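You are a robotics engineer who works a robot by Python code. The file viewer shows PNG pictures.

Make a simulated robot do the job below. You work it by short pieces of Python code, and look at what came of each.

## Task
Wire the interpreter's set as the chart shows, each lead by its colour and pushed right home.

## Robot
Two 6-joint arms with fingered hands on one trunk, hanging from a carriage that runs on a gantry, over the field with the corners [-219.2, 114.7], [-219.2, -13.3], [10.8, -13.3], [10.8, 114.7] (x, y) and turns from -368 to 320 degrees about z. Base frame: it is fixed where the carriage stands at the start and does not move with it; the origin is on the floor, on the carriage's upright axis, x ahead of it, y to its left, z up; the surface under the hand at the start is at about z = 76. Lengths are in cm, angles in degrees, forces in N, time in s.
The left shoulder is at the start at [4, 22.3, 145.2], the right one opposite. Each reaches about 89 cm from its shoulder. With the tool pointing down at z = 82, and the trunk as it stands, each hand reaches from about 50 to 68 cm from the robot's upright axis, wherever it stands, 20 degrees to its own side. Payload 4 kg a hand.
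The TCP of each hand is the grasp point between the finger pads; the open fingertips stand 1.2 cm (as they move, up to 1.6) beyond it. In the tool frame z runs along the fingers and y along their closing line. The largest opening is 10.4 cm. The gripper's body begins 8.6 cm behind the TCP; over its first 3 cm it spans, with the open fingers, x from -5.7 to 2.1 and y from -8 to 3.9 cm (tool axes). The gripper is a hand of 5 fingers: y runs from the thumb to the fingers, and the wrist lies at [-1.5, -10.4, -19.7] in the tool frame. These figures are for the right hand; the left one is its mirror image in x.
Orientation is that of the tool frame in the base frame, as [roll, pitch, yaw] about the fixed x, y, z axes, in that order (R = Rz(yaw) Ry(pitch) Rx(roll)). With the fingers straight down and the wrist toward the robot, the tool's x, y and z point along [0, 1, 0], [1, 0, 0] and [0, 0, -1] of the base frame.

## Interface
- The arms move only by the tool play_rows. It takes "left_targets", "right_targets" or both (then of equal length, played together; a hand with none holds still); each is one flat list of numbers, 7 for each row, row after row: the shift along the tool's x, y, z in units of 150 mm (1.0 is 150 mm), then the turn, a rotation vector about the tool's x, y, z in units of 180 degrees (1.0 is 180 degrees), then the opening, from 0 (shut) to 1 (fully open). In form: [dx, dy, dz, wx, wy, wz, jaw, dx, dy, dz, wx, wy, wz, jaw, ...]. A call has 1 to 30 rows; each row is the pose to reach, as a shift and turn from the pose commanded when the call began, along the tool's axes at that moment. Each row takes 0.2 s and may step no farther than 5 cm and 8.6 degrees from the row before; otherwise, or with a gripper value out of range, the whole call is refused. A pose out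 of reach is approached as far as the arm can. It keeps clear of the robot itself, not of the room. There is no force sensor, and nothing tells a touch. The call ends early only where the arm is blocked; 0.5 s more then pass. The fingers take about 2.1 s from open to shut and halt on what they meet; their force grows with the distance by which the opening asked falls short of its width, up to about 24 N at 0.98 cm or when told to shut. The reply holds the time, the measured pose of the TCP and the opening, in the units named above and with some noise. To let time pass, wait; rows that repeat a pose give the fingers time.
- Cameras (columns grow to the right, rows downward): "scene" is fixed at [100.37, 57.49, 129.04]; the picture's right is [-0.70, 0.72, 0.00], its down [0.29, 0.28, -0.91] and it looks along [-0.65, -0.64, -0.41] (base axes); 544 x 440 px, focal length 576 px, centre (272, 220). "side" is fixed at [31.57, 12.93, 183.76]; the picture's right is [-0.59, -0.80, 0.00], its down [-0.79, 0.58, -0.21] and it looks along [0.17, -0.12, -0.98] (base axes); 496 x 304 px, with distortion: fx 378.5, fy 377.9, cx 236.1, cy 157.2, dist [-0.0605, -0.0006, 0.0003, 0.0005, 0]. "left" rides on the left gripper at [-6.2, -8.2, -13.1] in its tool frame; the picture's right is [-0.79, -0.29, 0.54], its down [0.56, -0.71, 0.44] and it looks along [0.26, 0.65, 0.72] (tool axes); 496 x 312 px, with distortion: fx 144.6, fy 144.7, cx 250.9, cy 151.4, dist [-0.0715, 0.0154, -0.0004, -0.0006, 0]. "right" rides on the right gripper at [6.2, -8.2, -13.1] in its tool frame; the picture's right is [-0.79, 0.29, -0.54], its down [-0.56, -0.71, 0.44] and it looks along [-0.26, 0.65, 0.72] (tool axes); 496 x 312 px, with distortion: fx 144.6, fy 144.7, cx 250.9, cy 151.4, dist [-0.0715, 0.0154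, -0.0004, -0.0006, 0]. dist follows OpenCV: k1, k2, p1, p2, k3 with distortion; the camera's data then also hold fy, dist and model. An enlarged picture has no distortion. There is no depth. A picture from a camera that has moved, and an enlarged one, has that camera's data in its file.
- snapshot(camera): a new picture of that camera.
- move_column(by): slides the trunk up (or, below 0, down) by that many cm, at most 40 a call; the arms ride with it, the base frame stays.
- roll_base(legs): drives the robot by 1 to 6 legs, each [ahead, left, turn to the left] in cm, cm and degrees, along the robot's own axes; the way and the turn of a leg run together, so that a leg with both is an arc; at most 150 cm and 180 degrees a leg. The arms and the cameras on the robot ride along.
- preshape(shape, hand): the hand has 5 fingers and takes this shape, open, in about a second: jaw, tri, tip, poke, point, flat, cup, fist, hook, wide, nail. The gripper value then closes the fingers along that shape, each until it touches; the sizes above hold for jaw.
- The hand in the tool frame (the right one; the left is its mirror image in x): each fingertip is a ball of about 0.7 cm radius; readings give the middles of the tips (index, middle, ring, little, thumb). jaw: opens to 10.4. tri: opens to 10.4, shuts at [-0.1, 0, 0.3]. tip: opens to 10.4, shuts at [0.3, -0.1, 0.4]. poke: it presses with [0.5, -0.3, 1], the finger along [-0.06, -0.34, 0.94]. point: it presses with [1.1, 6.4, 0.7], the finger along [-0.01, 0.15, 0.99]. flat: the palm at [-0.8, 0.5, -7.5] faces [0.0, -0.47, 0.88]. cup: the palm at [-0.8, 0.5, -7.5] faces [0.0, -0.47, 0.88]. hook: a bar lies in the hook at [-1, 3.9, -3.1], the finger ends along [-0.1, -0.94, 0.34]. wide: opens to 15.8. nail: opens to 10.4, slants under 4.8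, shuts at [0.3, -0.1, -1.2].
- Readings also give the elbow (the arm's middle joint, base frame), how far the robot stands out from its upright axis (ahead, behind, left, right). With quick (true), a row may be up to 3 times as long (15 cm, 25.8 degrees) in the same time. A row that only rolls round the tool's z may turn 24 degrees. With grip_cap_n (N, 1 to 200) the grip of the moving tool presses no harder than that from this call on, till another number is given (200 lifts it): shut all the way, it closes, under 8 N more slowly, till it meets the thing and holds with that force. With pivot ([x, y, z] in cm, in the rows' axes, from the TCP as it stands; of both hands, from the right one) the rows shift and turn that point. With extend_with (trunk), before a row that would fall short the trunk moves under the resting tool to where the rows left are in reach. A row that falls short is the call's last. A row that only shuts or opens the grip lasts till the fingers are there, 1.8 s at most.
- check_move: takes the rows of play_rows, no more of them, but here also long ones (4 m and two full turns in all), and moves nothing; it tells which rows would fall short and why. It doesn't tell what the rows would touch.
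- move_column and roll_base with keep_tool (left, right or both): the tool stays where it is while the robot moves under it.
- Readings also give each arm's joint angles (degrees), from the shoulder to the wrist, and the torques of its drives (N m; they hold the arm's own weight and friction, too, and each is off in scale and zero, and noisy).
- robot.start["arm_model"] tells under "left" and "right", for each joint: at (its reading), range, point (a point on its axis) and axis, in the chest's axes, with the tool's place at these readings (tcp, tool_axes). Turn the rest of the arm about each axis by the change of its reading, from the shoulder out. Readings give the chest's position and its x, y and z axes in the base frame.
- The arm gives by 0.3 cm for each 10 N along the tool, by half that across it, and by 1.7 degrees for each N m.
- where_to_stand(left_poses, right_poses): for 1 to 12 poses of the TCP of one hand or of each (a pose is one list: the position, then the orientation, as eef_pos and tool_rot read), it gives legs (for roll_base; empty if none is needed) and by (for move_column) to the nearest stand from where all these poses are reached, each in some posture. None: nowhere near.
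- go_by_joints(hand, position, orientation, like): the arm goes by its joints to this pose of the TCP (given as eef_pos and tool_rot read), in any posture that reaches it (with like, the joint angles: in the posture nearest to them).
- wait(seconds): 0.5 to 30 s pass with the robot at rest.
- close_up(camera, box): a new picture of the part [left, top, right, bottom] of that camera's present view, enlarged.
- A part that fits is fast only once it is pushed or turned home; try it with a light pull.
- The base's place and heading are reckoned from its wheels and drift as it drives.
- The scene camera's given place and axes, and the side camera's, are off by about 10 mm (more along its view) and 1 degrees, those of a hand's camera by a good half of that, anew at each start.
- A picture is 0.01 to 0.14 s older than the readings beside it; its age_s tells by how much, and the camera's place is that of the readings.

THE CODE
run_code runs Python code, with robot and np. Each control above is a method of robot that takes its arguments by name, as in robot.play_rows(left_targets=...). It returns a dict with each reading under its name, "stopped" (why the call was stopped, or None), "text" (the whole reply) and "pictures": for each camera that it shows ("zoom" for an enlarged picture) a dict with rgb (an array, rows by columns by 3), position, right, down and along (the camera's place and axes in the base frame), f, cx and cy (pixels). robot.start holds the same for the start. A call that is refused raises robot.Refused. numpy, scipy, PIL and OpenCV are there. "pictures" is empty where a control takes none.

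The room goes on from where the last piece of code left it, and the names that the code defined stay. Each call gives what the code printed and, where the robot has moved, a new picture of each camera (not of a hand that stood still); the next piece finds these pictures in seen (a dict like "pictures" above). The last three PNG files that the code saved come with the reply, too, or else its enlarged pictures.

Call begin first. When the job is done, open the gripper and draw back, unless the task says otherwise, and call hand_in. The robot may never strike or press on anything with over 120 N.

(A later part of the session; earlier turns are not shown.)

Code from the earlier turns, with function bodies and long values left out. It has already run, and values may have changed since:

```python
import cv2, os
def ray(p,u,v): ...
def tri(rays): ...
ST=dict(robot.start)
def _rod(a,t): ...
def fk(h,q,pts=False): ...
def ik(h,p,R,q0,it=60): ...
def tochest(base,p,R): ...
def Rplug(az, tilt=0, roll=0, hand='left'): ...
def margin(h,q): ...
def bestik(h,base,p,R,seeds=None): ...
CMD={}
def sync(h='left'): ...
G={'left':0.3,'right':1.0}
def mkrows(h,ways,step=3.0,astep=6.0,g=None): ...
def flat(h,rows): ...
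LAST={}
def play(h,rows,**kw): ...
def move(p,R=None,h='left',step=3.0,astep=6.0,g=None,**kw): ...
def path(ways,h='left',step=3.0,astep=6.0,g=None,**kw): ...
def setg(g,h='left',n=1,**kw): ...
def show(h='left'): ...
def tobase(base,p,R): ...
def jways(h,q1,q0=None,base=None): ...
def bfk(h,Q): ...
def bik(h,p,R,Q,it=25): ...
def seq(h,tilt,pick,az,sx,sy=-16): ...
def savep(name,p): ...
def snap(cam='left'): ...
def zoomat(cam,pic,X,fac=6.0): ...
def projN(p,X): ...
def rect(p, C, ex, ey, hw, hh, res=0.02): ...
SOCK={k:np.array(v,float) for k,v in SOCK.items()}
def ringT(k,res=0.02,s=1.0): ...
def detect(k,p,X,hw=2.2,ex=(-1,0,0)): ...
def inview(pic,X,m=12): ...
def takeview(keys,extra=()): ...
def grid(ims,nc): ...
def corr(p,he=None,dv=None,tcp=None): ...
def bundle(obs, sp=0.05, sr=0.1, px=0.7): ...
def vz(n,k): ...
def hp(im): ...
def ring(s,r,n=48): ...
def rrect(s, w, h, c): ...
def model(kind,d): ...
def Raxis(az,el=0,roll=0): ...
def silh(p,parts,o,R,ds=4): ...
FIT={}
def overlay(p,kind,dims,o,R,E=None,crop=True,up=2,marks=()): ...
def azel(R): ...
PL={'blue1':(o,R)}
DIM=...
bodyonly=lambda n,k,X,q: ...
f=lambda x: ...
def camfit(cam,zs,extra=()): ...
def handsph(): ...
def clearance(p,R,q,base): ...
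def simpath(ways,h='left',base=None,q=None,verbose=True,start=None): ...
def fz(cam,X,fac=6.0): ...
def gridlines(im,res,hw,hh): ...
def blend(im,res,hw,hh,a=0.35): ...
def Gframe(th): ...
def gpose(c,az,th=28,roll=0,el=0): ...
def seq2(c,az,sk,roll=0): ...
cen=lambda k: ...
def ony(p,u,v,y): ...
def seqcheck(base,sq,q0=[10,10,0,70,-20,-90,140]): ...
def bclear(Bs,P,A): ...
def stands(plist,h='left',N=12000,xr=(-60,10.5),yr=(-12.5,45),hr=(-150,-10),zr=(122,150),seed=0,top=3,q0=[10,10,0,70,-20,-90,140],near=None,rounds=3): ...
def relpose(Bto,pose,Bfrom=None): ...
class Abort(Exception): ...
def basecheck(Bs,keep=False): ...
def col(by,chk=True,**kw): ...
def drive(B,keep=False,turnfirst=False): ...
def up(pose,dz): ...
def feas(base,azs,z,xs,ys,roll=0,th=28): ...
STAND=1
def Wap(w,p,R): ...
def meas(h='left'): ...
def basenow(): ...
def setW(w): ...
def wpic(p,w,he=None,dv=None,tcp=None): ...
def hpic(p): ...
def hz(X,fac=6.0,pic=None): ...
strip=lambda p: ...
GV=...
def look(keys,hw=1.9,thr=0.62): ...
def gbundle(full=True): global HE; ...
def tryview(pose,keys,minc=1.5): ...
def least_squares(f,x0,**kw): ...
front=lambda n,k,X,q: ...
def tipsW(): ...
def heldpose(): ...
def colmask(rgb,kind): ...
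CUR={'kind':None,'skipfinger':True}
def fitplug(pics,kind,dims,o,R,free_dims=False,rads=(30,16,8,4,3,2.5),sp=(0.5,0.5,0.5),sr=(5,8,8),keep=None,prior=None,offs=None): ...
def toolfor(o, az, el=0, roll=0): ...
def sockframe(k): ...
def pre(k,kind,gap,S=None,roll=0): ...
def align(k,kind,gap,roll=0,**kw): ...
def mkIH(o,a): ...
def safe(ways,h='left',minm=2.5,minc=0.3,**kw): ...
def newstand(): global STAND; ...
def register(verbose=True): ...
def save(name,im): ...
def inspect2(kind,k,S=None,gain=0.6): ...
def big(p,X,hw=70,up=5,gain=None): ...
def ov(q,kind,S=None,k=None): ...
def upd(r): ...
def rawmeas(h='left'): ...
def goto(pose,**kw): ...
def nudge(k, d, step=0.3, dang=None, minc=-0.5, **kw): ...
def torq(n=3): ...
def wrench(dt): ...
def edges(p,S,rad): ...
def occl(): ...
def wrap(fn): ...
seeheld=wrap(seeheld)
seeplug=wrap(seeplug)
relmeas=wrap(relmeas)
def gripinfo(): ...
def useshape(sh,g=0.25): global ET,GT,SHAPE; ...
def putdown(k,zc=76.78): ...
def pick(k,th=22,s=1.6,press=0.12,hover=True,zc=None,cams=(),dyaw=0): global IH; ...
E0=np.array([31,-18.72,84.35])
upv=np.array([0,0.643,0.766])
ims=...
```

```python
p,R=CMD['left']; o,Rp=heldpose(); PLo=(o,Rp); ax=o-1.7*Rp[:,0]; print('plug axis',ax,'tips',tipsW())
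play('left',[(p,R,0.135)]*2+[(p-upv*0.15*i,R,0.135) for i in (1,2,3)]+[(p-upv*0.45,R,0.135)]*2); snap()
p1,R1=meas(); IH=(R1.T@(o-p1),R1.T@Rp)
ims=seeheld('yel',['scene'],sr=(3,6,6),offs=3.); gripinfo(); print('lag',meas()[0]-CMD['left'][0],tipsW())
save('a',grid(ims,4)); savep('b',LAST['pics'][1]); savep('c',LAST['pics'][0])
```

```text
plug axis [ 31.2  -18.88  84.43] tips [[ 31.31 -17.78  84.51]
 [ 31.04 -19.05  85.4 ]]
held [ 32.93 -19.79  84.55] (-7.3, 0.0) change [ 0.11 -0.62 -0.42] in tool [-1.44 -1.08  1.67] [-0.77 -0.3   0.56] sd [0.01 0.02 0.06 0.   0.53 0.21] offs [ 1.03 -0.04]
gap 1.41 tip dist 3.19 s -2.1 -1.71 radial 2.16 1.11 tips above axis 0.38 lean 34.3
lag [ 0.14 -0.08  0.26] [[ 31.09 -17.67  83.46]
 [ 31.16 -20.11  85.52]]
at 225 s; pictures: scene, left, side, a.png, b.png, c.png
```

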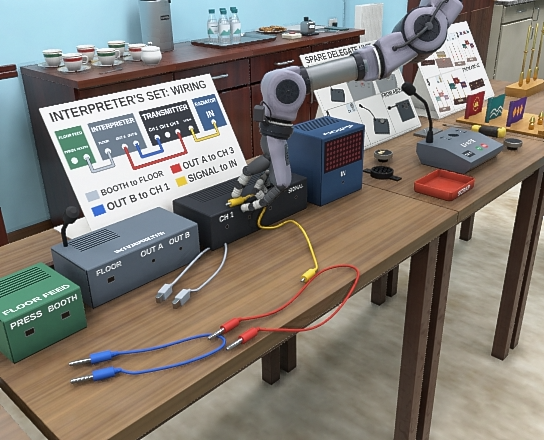

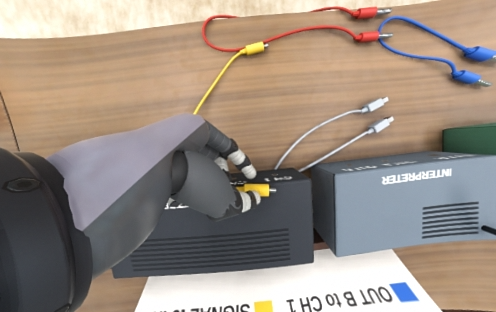

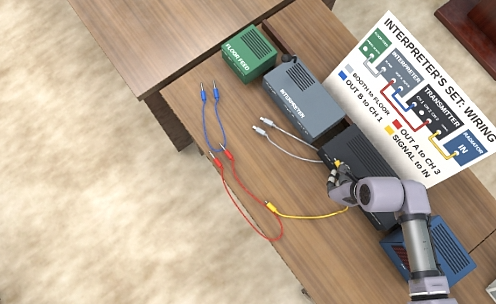

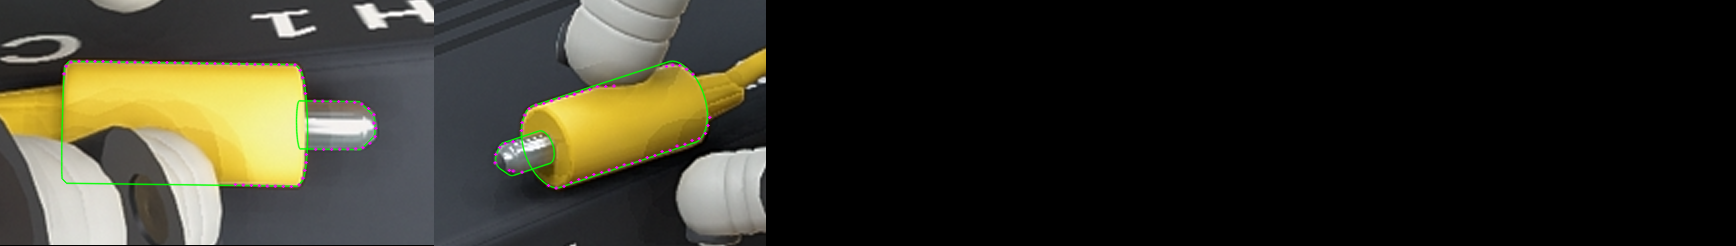

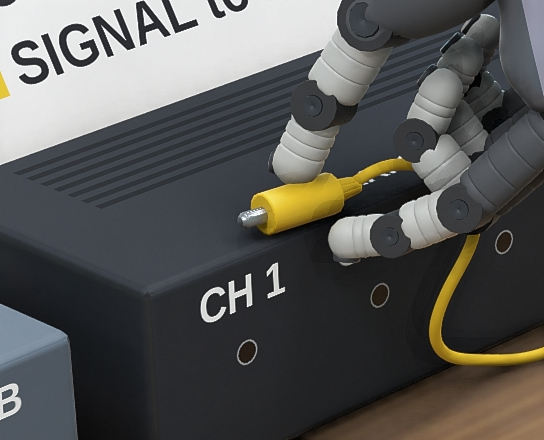

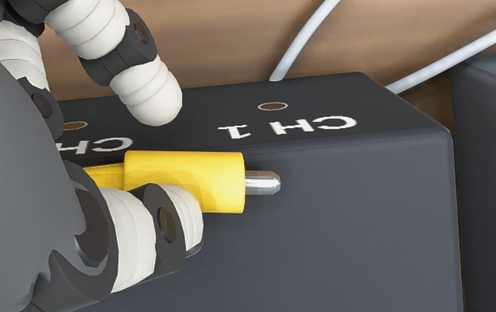

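```python
o,Rp=heldpose(); PL['yel1']=(o,Rp); c=o-1.6*Rp[:,0]; bias=np.array([0.12,0.03,0.17]); u2=np.array([0,0.47,0.88])
G['left']=0.18; setg(0.18,n=1)
safe([gpose(c-bias-0.05*u2,-6,30,-28)],step=0.25,astep=4,minc=-1); snap(); p1,R1=meas(); IH=(R1.T@(o-p1),R1.T@Rp)
ims=seeheld('yel',['scene'],sr=(3,6,6),offs=3.); gripinfo(); print('lag',meas()[0]-CMD['left'][0],tipsW())
save('a',grid(ims,4)); savep('b',LAST['pics'][1]); savep('c',LAST['pics'][0])
```

```text
sim: margin 17.8 err 0.0 q [ 38.  25.  33.   4. -66. 151.] clear (1.0, 'hand', 'trans')
held [ 33.4  -19.7   84.54] (-3.5, 1.5) change [0.47 0.1  0.08] in tool [-2.2  -0.41  1.26] [-0.86 -0.2   0.46] sd [0.01 0.02 0.04 0.   0.34 0.21] offs [ 3.21 -0.8 ]
gap 1.8 tip dist 3.28 s -2.13 -2.1 radial 1.61 1.67 tips above axis -0.09 lean 27.4
lag [ 0.09 -0.02  0.11] [[ 31.39 -18.24  83.58]
 [ 31.2  -21.05  85.27]]
at 227 s; pictures: scene, left, side, a.png, b.png, c.png
```

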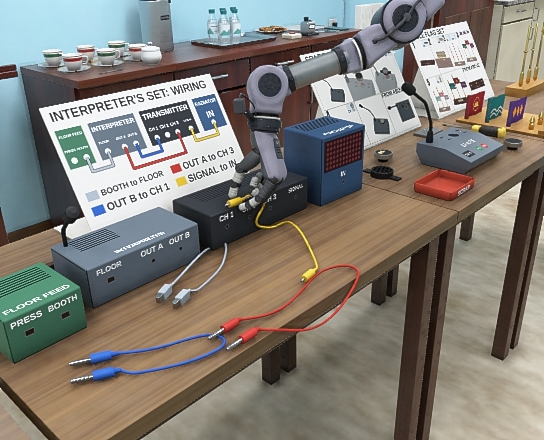

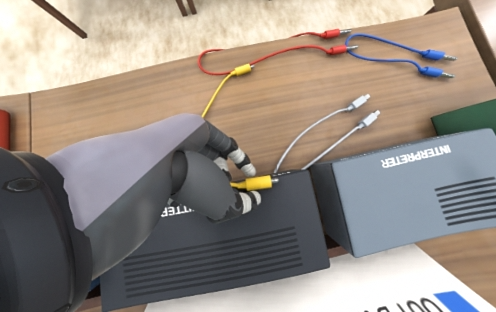

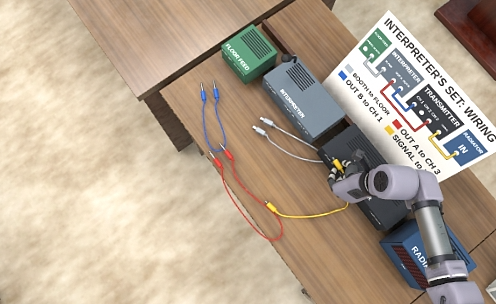

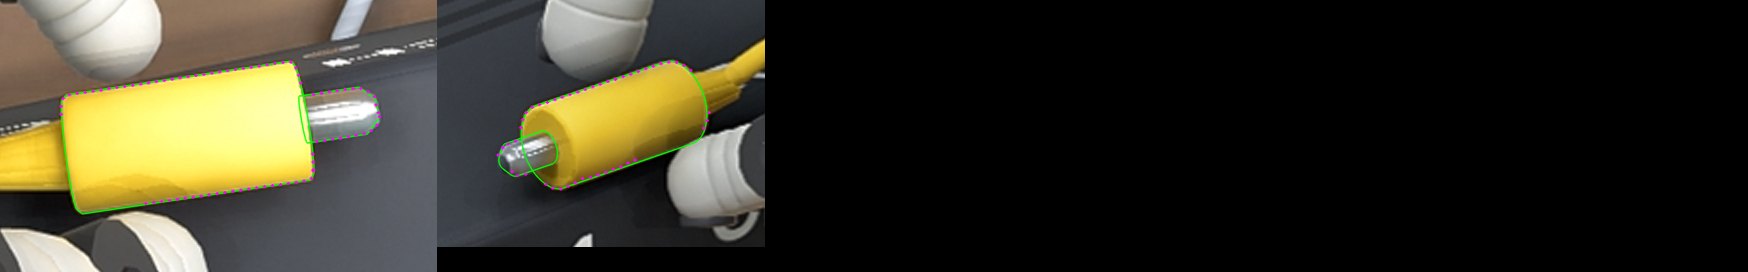

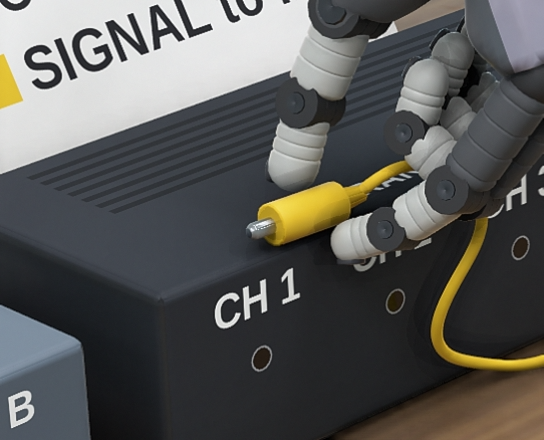

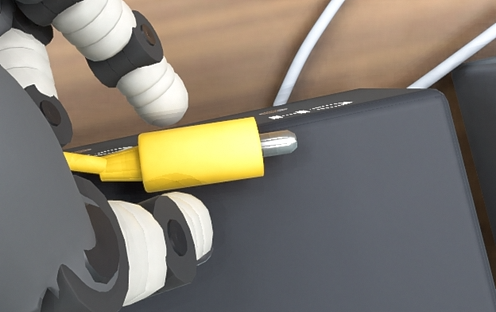

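```python
o,Rp=heldpose(); p,R=CMD['left']; safe([(p+[0.35,0,-0.02],R)],step=0.2,minc=-1)
setg(0.0,n=3,grip_cap_n=5); snap(); p1,R1=meas(); IH=(R1.T@(o-p1),R1.T@Rp)
ims=seeheld('yel',['scene'],sr=(3,6,6),offs=3.); gripinfo()
p,R=CMD['left']; safe([(p+u2*0.5,R)],step=0.2,minc=-1); ims+=seeheld('yel',['scene'],sr=(3,6,6),offs=3.); gripinfo()
setg(0.0,n=5,grip_cap_n=12); ims+=seeheld('yel',['scene'],sr=(3,6,6),offs=3.); gripinfo()
save('a',grid(ims,4)); savep('b',LAST['pics'][1])
```

```text
sim: margin 21.8 err 0.0 q [ 40.  25.  30.   3. -65. 150.] clear (1.0, 'hand', 'trans')
held [ 33.78 -20.13  84.54] (-6.9, 2.8) change [ 0.41 -0.32 -0.25] in tool [-2.04 -0.8   1.25] [-0.84 -0.26  0.47] sd [0.01 0.02 0.04 0.   0.36 0.23] offs [ 7.7 -3. ]
gap 0.71 tip dist 2.53 s -2.04 -2.1 radial 1.24 1.29 tips above axis -0.05 lean 27.8
sim: margin 21.7 err 0.0 q [ 38.  26.  33.   4. -66. 150.] clear (1.4, 'hand', 'trans')
held [ 33.62 -19.98  84.9 ] (-7.5, 3.0) change [-0.01 -0.01 -0.01] in tool [-2.02 -0.81  1.26] [-0.84 -0.27  0.47] sd [0.01 0.02 0.04 0.   0.35 0.22] offs [ 5.84 -2.07]
gap 0.66 tip dist 2.5 s -2.04 -2.2 radial 1.23 1.27 tips above axis -0.06 lean 27.8
held [ 33.5  -20.25  84.97] (-13.8, 5.4) change [-0.1  -0.27 -0.1 ] in tool [-1.83 -1.05  1.26] [-0.8  -0.38  0.47] sd [0.01 0.03 0.04 0.   0.35 0.22] offs [ 5.29 -1.76]
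gap 0.45 tip dist 2.19 s -2.08 -1.99 radial 1.12 1.07 tips above axis -0.04 lean 28.2
at 232 s; pictures: scene, left, side, a.png, b.png
```

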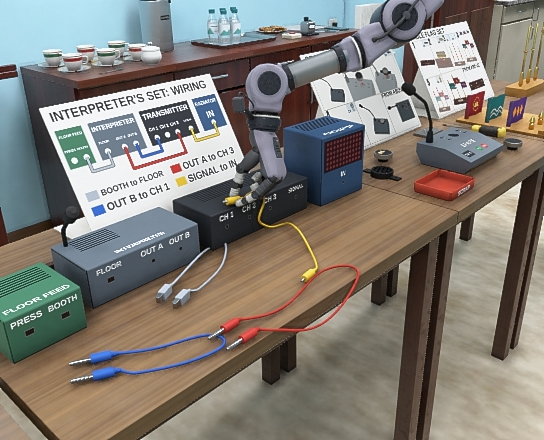

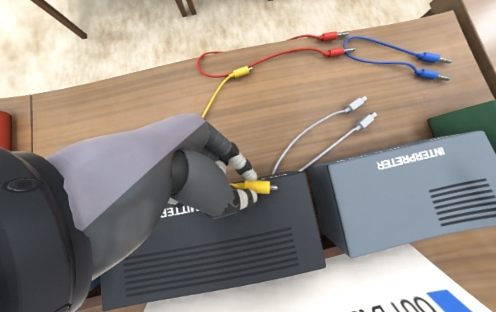

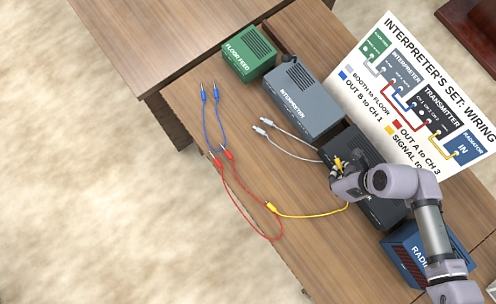

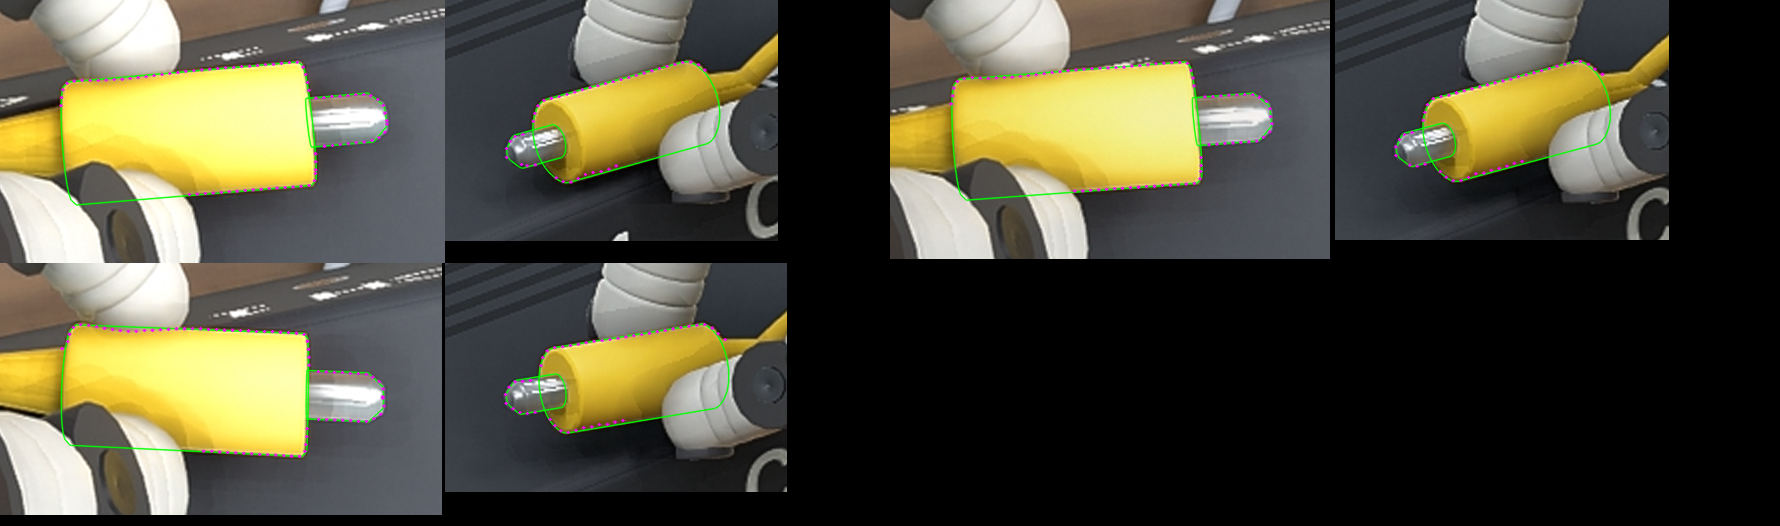

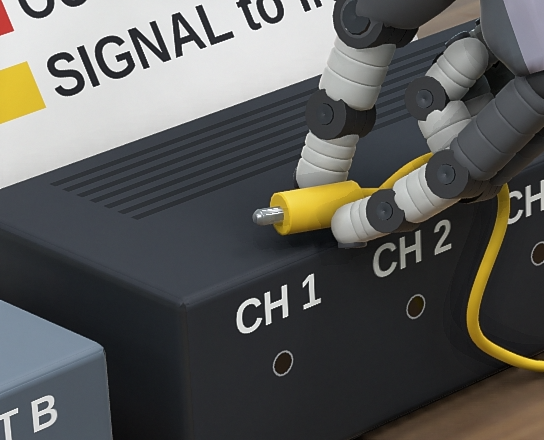

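```python
safe([gpose([31,-16,87],-5,30,-28),toolfor([28,-13,86],-40,0,-20),toolfor([18,-9,83],-70,0,0)],step=2,astep=5)
ims=seeheld('yel',['scene'],sr=(3,6,6),offs=5.); gripinfo()
safe([toolfor([9,-10,82],-85,0,3),pre('IN','yel',4.0,roll=6)],step=2.0,astep=5)
GV[:]=[v for v in GV if v['stand']!=STAND]; look(['IN','SIG']); register()
goto(pre('IN','yel',2.5,roll=6)); ims+=relmeas('yel','IN',sr=(3,1.5,3)); gripinfo(); save('a',grid(ims,3))
```

```text
sim: margin 19.8 err 0.02 q [-19.  36.  90.  -6. -57. 127.] clear (3.4, 'hand', 'trans')
held [17.95 -9.09 83.03] (-77.0, 16.0) change [-0.12 -0.05  0.03] in tool [-1.73 -1.05  1.17] [-0.84 -0.5   0.2 ] sd [0.01 0.03 0.06 0.   0.45 0.32] offs [5.87 0.39]
gap 0.46 tip dist 2.33 s -2.01 -1.89 radial 1.08 1.41 tips above axis 0.45 lean 11.7
sim: margin 22.1 err 0.0 q [-27.  12. 103. -32. -64. 105.] clear (0.2, 'cam', 'rad')
Traceback (most recent call last):
  File "code79", line 4, in <module>
    safe([toolfor([9,-10,82],-85,0,3),pre('IN','yel',4.0,roll=6)],step=2.0,astep=5)
    ~~~~^^^^^^^^^^^^^^^^^^^^^^^^^^^^^^^^^^^^^^^^^^^^^^^^^^^^^^^^^^^^^^^^^^^^^^^^^^^
  File "code51", line 4, in safe
    if me>0.3 or mm<minm or LAST['cl'][0]<minc: raise Abort('not moved')
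                                                ^^^^^^^^^^^^^^^^^^^^^^^^
Abort: not moved
at 239 s; pictures: scene, left, side, 690_zoom.png, 691_zoom.png
```

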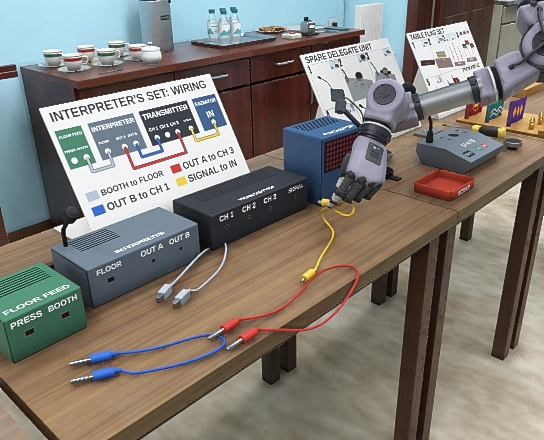

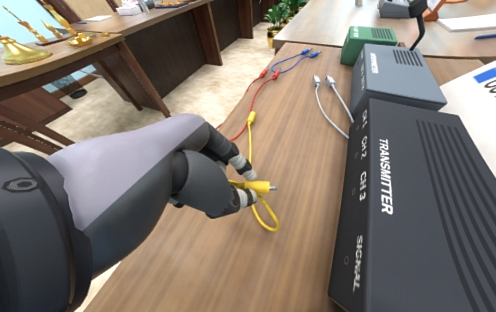

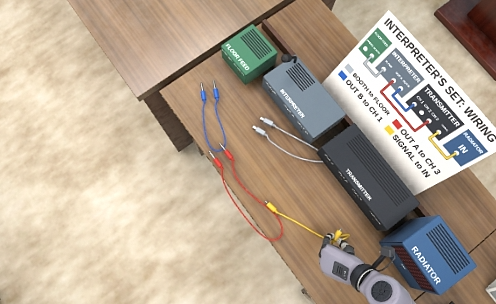

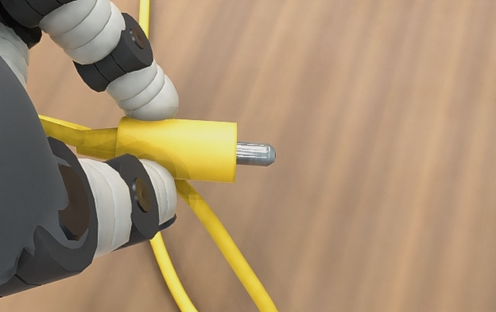

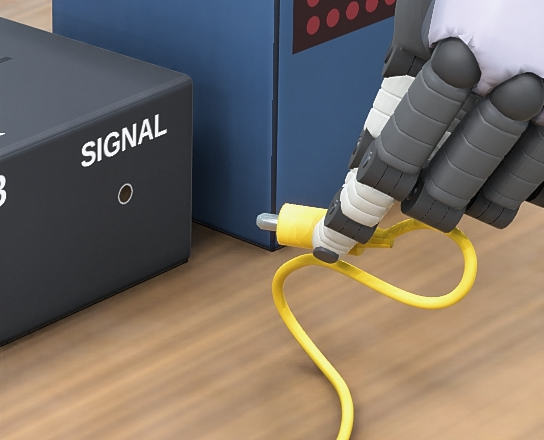

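```python
safe([toolfor([17,-7,78.0],-77,6,0)],step=1.5,astep=5,minc=-0.5); setg(0.0,n=2,grip_cap_n=5)
ims=seeheld('yel',['scene'],sr=(3,6,6),offs=5.); gripinfo(); print(ST['left_fingertips'])
putdown('yel1',76.85); p,R=CMD['left']; safe([(p+[0,1,3],R)])
ims+=seeplug('yel1',['scene'],keep=bodyonly,offs=3.,sp=(.5,.5,.1),sr=(1,1,10)); save('a',grid(ims,4)); savep('b',fz('scene',[20,-5,77],3.5))
```

```text
sim: margin 41.9 err 0.0 q [-14.  32.  82.  -5. -61. 116.] clear (3.6, 'hand', 'table')
held [17.11 -7.02 77.86] (-73.0, -4.9) change [ 0.07  0.12 -0.11] in tool [-1.81 -1.    1.32] [-0.82 -0.42  0.39] sd [0.02 0.03 0.05 0.   0.79 0.5 ] offs [2.29 0.03]
gap 0.46 tip dist 2.27 s -2.09 -2.0 radial 1.04 1.26 tips above axis 0.21 lean 22.7
[[-0.62, 0.77, 0.36], [0.99, -0.27, -5.89], [2.68, -0.49, -6.61], [4.28, -0.69, -7.16], [0.3, -1.3, 0.3]]
sim: margin 40.7 err 0.0 q [-13.  31.  79.  -6. -59. 115.] clear (2.4, 'hand', 'table')
sim: margin 43.4 err 0.0 q [-15.  33.  85.  -3. -63. 116.] clear (4.9, 'hand', 'table')
sim: margin 45.9 err 0.0 q [-19.  39.  92.   1. -66. 119.] clear (6.3, 'cam', 'rad')
yel1 [17.03 -7.36 76.73] (-80.8, -0.3) moved [-0.24 -0.2  -0.12]
at 245 s; pictures: scene, left, side, a.png, b.png
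```

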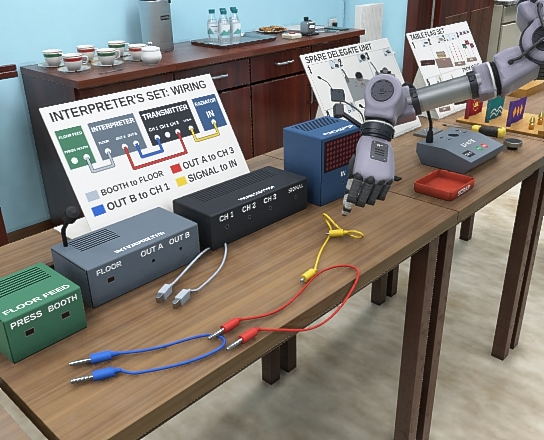

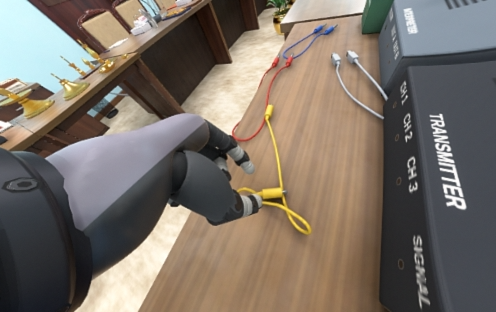

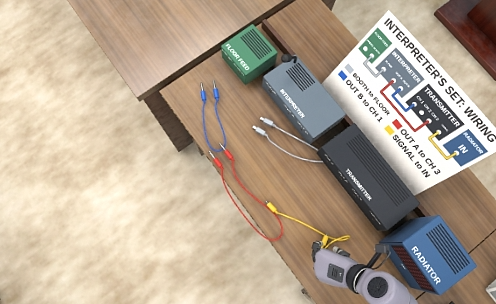

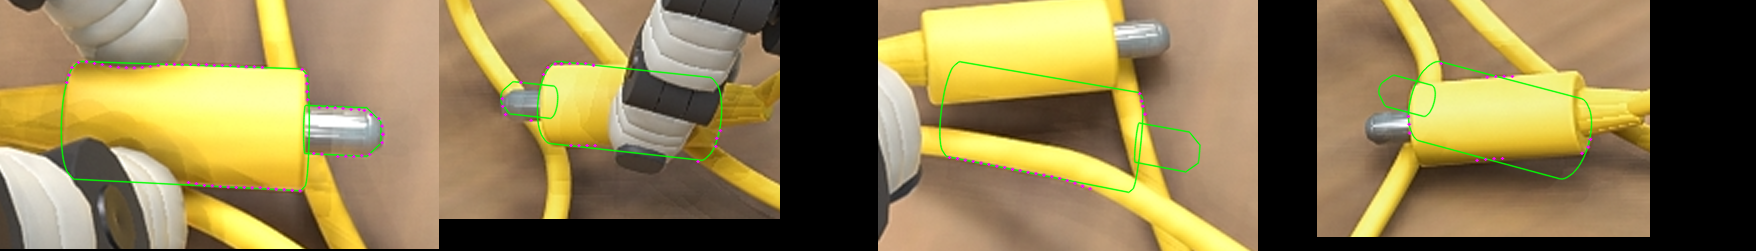

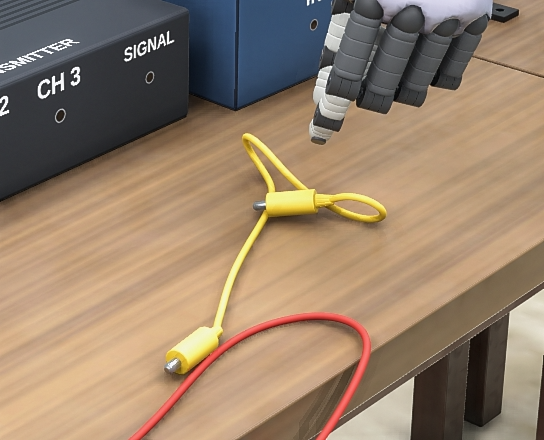

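```python
a=hz([17,-6,77],4); b=fz('scene',[17,-6,77])
save('a',np.hstack([blend(rect(a,[17,-6,77.0],[1,0,0],[0,-1,0],5,5),0.02,5,5),blend(rect(a,[17,-6,76.3],[1,0,0],[0,-1,0],5,5),0.02,5,5)])); save('b',np.hstack([cv2.copyMakeBorder(a['rgb'],0,128,0,0,0),b['rgb']])); LAST['ab']=(a,b)
```

```text
at 245 s; pictures: a.png, b.png
```

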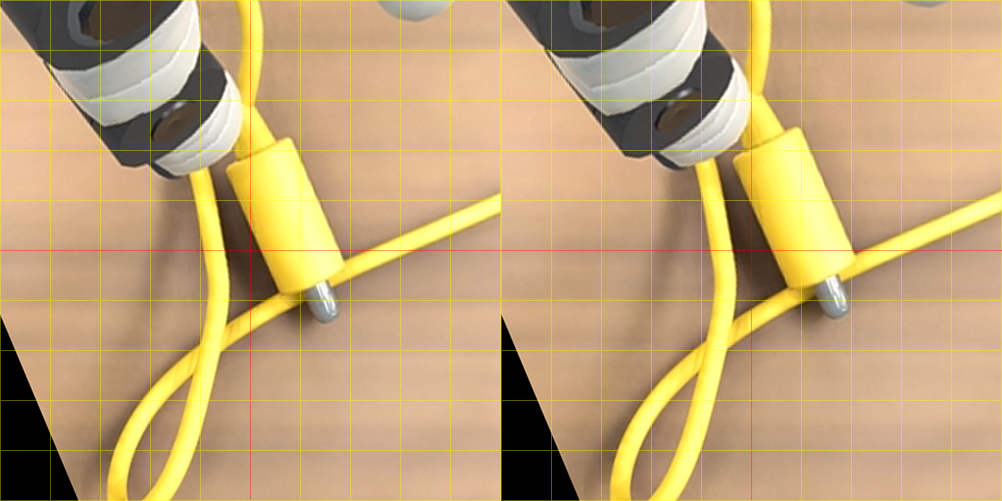

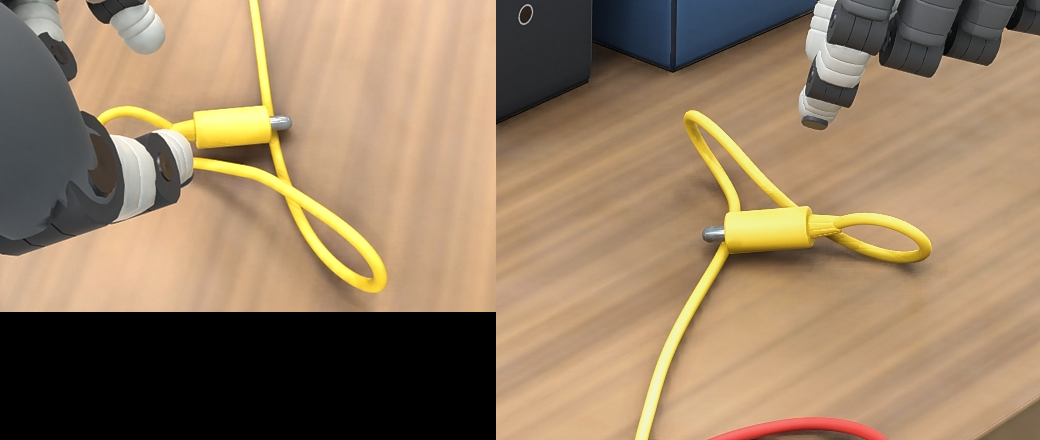

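```python
CUR['kind']='yel'; CUR['occ']=None; a,b=LAST['ab']
X=tri([ray(a,292,123),ray(b,702,235) if False else ray(b,206,235)]); print(X)
Y=tri([ray(a,195,129),ray(b,313,226)]); print(Y); d=X[0]-Y[0]; d/=np.linalg.norm(d); R=Raxis(np.degrees(np.arctan2(d[1],d[0])),np.degrees(np.arcsin(d[2])))
o,R,_=fitplug([a,b],*DIM['yel'],X[0]-0.87*d,R,rads=(8,5,3,2.5),offs=[1e-3,4.]); print(o,azel(R),FIT['offs']); PL['yel1']=(o,R)
save('a',grid([overlay(p,*DIM['yel'],o,R,E) for p,E in zip(FIT['pics'],FIT['E'])],2))
```

```text
(array([18.66, -7.42, 76.62]), [0.01, 0.01])
(array([17.07, -4.17, 77.44]), [0.0, 0.0])
[18.3  -6.6  76.87] (-62.8, -12.2) [-0.   -0.   -0.09  0.18]
at 245 s; pictures: a.png
```

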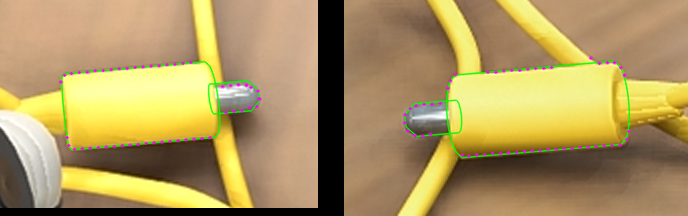

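```python
_fit=fitplug
def fitplug(pics,kind,dims,o,R,**kw):
    if 'rads' in kw: return _fit(pics,kind,dims,o,R,**kw)
    best=None
    for rads in ((7,5,3,2.5),(14,9,5,3,2.5),(30,16,8,4,3,2.5)):
        try: r=_fit(pics,kind,dims,o,R,rads=rads,**kw)
        except Exception as e: continue
        parts=model(kind,r[2]); sc_=0
        for p,E in zip(FIT['pics'],FIT['E']):
            U=[projN(p,r[0]+X@r[1].T) for X in parts]
            sc_+=sum(np.exp(-(((U[e[0]][e[1]]*(1-e[3])+U[e[0]][e[2]]*e[3]-e[4])@e[5])/0.8)**2) for e in E)
        if best is None or sc_>best[0]+2: best=(sc_,r,dict(FIT))
    FIT.update(best[2]); FIT['score']=best[0]; print('fit score',round(best[0]),[len(E) for E in FIT['E']],end=' | '); return best[1]
o,Rp=PL['yel1']; c=o-1.8*Rp[:,0]; az=azel(Rp)[0]
goto(gpose(c+[0,0,2.2]-0.8*Rp[:,0],az,20)); ims=seeplug('yel1',['scene'],offs=3.,rads=(8,5,3,2.5)); o,Rp=PL['yel1']; c=o-1.8*Rp[:,0]; bias=meas()[0]-CMD['left'][0]; print(c,bias)
setg(0.22,n=1)
safe([gpose(c+[0,0,1.2],az,20),gpose(c-bias+[0,0,-0.1],az,20)],step=0.4,minc=-1); snap(); p1,R1=meas(); IH=(R1.T@(o-p1),R1.T@Rp)
ims+=seeheld('yel',['scene'],offs=3.); gripinfo(); save('a',grid(ims,4)); savep('b',LAST['pics'][0])
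```

```text
sim: margin 44.4 err 0.0 q [-17.  34.  84.  -5. -58. 118.] clear (4.8, 'hand', 'table')
sim: margin 44.4 err 0.0 q [-17.  34.  84.  -5. -58. 118.] clear (4.8, 'hand', 'table')
yel1 [18.32 -6.71 76.77] (-62.5, -12.3) moved [ 0.02 -0.11 -0.1 ]
[17.51 -5.15 77.15] [-0.03  0.15  0.07]
sim: margin 40.5 err 0.0 q [-12.  31.  77.  -8. -55. 116.] clear (2.1, 'hand', 'table')
fit score 85 [82, 21] | held [18.82 -6.4  76.69] (-63.7, -8.1) change [-0.03  0.58 -0.1 ] in tool [-2.02 -0.03  1.18] [-0.85 -0.24  0.47] sd [0.01 0.02 0.04 0.   0.87 0.41] offs [ 2.34 -4.53]
gap 2.14 tip dist 3.72 s -1.94 -1.7 radial 1.41 2.31 tips above axis -0.04 lean 28.1
at 250 s; pictures: scene, left, side, a.png, b.png
```

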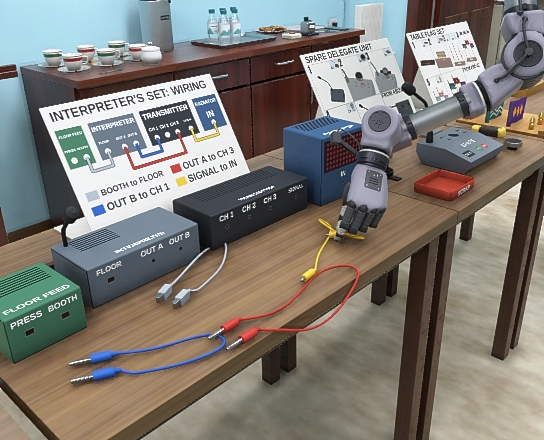

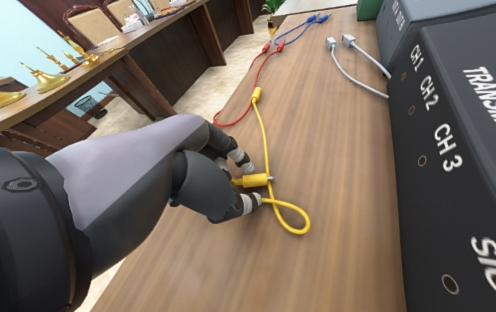

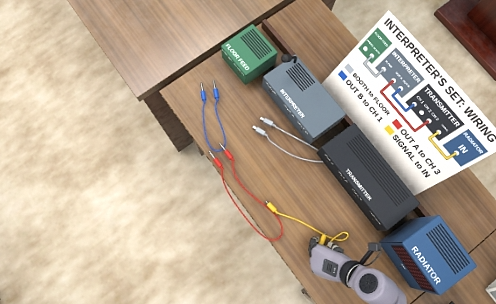

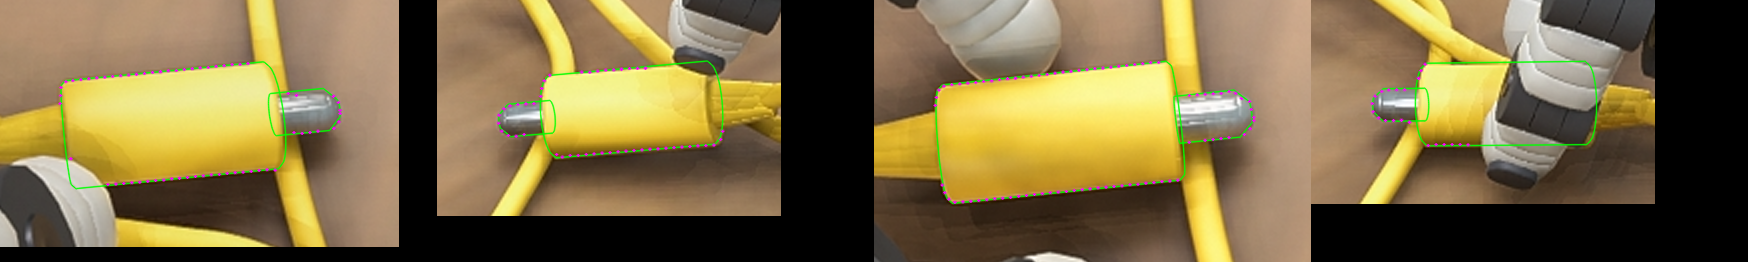

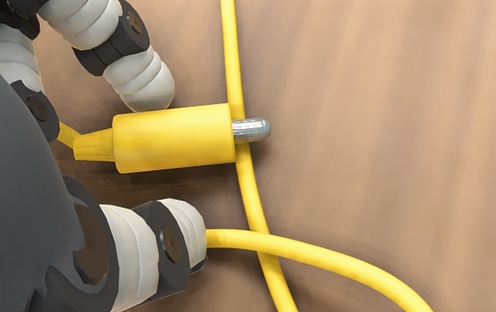

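```python
setg(0.0,n=3,grip_cap_n=5); IH=(IH[0]+[0.1,-0.6,0.05],IH[1]); ims=seeheld('yel',[],sr=(3,3,6)); gripinfo()
p,R=CMD['left']; safe([(p+[0,0,1.2],R)],step=0.4,minc=-1); ims+=seeheld('yel',['scene'],offs=3.,sr=(3,3,6)); gripinfo()
setg(0.0,n=5,grip_cap_n=12); ims+=seeheld('yel',['scene'],offs=3.,sr=(3,3,6)); gripinfo()
save('a',grid(ims,3)); savep('b',LAST['pics'][0])
```

```text
fit score 36 [59] | held [18.15 -6.68 76.6 ] (-63.8, -8.6) change [-0.14 -0.12 -0.1 ] in tool [-1.72 -0.7   1.26] [-0.84 -0.24  0.48] sd [0.01 0.03 0.07 0.   1.58 0.77] offs []
gap 0.17 tip dist 2.3 s -1.71 -1.77 radial 1.12 1.18 tips above axis -0.02 lean 28.6
sim: margin 41.8 err 0.0 q [-14.  32.  80.  -7. -57. 117.] clear (3.3, 'hand', 'table')
fit score 55 [60, 27] | held [18.04 -6.72 77.98] (-68.1, -4.2) change [-0.01 -0.11  0.07] in tool [-1.71 -0.81  1.19] [-0.85 -0.32  0.41] sd [0.01 0.02 0.05 0.   0.48 0.28] offs [ 3.34 -2.08]
gap 0.17 tip dist 2.3 s -1.79 -1.68 radial 1.1 1.2 tips above axis 0.04 lean 24.2
fit score 47 [53, 25] | held [17.76 -6.75 77.98] (-76.4, -4.2) change [-0.07 -0.27  0.  ] in tool [-1.57 -1.04  1.15] [-0.8  -0.46  0.4 ] sd [0.01 0.02 0.07 0.   0.47 0.34] offs [ 5.29 -0.51]
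gap 0.17 tip dist 2.17 s -1.9 -1.85 radial 1.1 1.06 tips above axis 0.04 lean 23.6
at 258 s; pictures: scene, left, side, a.png, b.png
```

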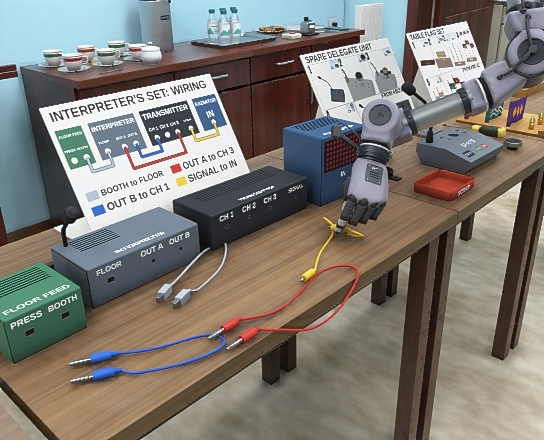

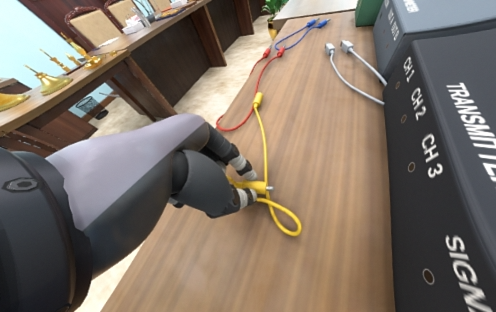

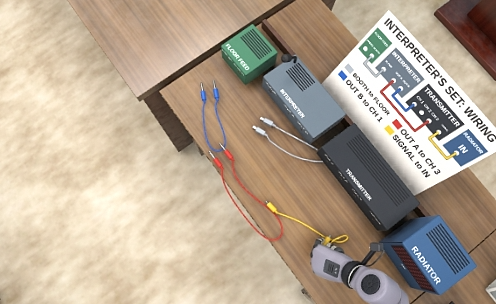

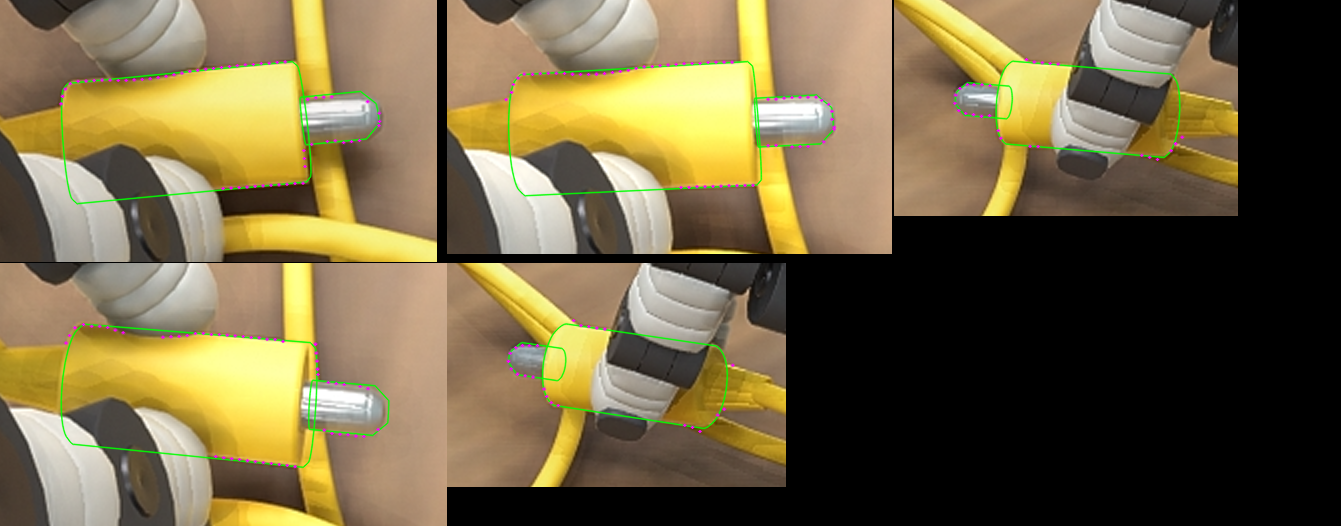

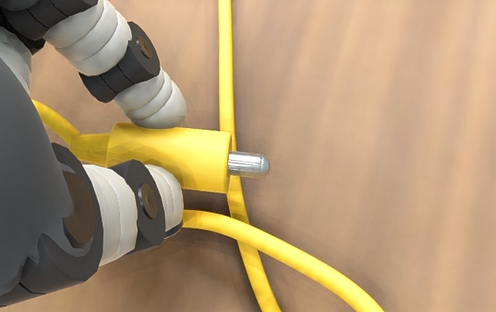

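```python
safe([toolfor([16,-7,81.5],-77,0,0),toolfor([9,-9.5,81.5],-85,0,3),pre('IN','yel',5.0,roll=5)],step=1.5,astep=5)
GV[:]=[v for v in GV if v['stand']!=STAND]; look(['IN','SIG']); register()
ims=seeheld('yel',['scene'],offs=4.,sr=(3,3,4)); gripinfo()
goto(pre('IN','yel',3.5,roll=6)); ims+=relmeas('yel','IN',sr=(3,1.5,3)); gripinfo(); save('a',grid(ims,2))
```

```text
sim: margin 28.2 err 0.0 q [-34.  18. 102. -31. -48. 119.] clear (3.2, 'cam', 'rad')
IN 0.87 SIG 0.74 
W [ 0.11 -0.11 -0.11 -0.07] rms px 0.12219800526094178 n 2
fit score 66 [62, 34] | held [  1.33 -10.94  79.96] (-84.5, 0.1) change [ 0.01  0.32 -0.17] in tool [-1.65 -0.74  1.34] [-0.85 -0.33  0.42] sd [0.01 0.02 0.06 0.   0.36 0.26] offs [ 0.35 -0.61]
gap 0.15 tip dist 2.24 s -1.79 -1.71 radial 1.05 1.23 tips above axis 0.22 lean 24.7
sim: margin 28.9 err 0.0 q [-34.  20. 102. -30. -42. 113.] clear (2.9, 'cam', 'rad')
sim: margin 29.6 err 0.0 q [-34.  20. 102. -30. -42. 113.] clear (2.9, 'cam', 'rad')
fit score 66 [63, 27] | det 0 0.71; det 1 0.86; res [array([-0.2,  0.1]), array([-0.4, -0.3])]
socket [  0.6  -16.99  79.87] vs map [-0.13 -0.11 -0.17] | tip (depth,left,up) [-3.46  0.14  0.03] angles [ 0.28 -0.07] | slip [-0.02  0.02 -0.05] offs [-0.22 -2.58]
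gap 0.15 tip dist 2.24 s -1.77 -1.7 radial 1.05 1.25 tips above axis 0.26 lean 25.0
at 262 s; pictures: scene, left, side, a.png
```

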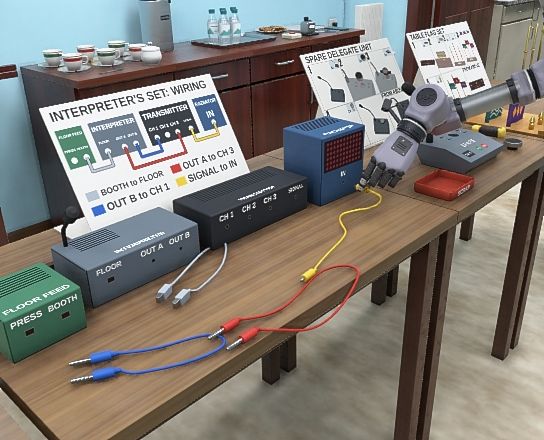

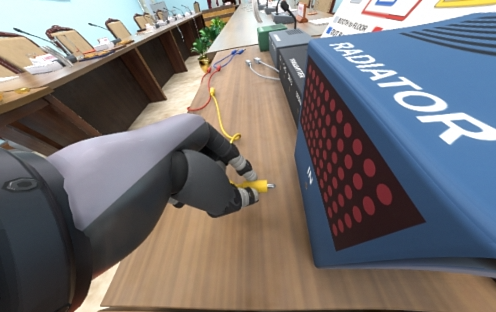

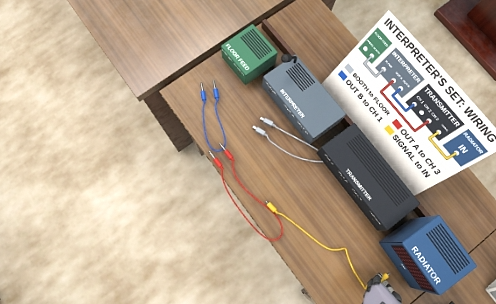

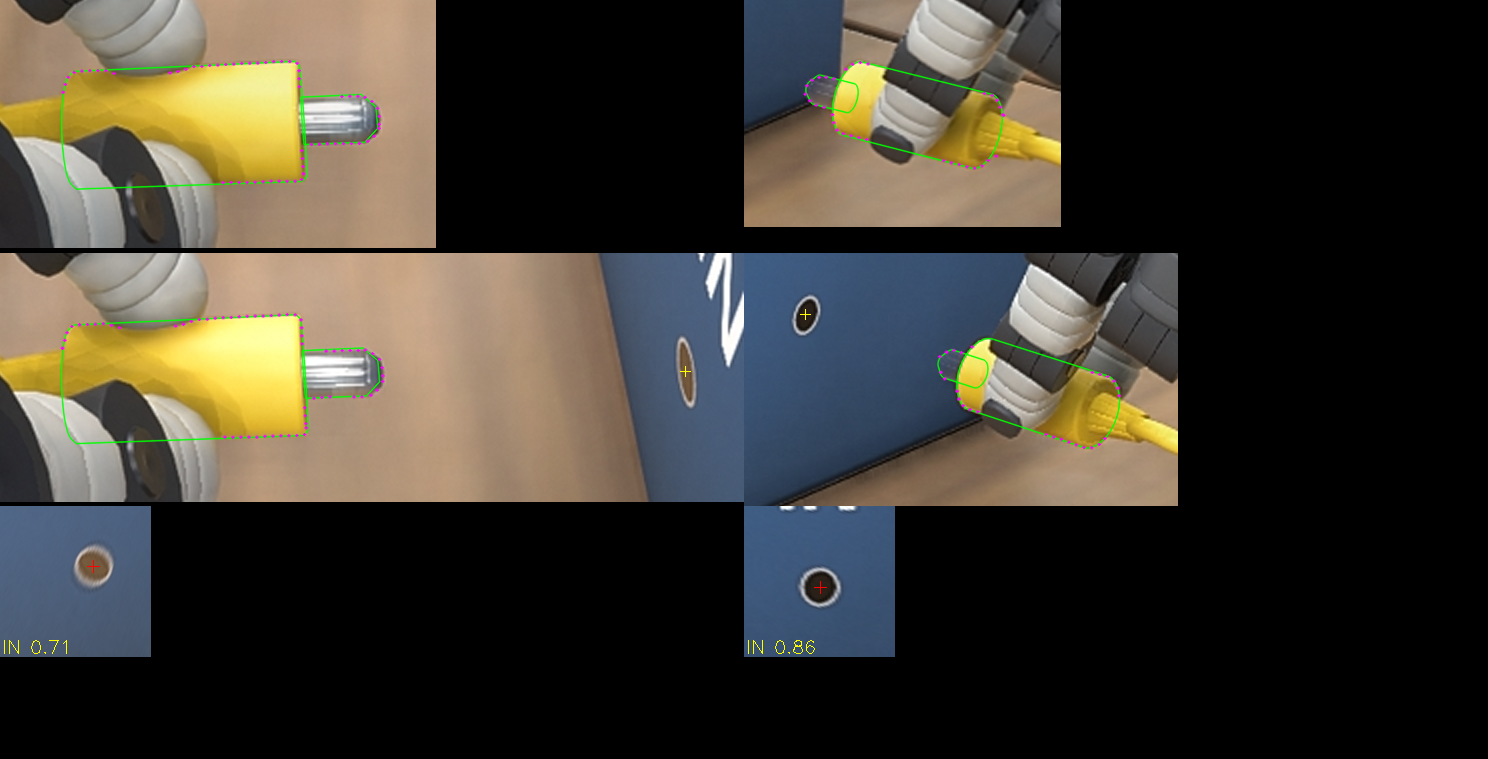

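```python
t=LAST['tip']; nudge('IN',[-t[0]-1.9,-t[1],-t[2]],step=0.6); ims=relmeas('yel','IN',sr=(3,1.5,3)); gripinfo()
t=LAST['tip']; nudge('IN',[-t[0]-0.3,-t[1],-t[2]],step=0.5); ims+=seeheld('yel',['scene'],offs=4.,sr=(3,1.5,3)); inspect2('yel','IN'); save('b',grid(ims,3))
```

```text
sim: margin 27.1 err 0.0 q [-32.  17. 102. -30. -43. 110.] clear (1.8, 'cam', 'rad')
fit score 68 [62, 25] | det 0 0.6; det 1 0.87; res [array([-0.5,  0.4]), array([-1.1, -0.5])]
socket [  0.63 -16.93  79.87] vs map [-0.1  -0.05 -0.17] | tip (depth,left,up) [-1.99  0.03  0.01] angles [ 0.05 -0.1 ] | slip [-0.02  0.02 -0.07] offs [-1.69 -3.47]
gap 0.15 tip dist 2.24 s -1.76 -1.68 radial 1.03 1.3 tips above axis 0.34 lean 24.8
sim: margin 24.6 err 0.0 q [-30.  15. 101. -30. -45. 107.] clear (0.9, 'cam', 'rad')
fit score 64 [58, 25] | held [  0.59 -15.89  79.83] (-92.5, 0.0) change [-0.    0.01 -0.02] in tool [-1.58 -0.67  1.45] [-0.85 -0.33  0.42] sd [0.01 0.02 0.06 0.   0.53 0.3 ] offs [ 0.89 -2.9 ]
at 264 s; pictures: scene, left, side, a.png, b.png
```

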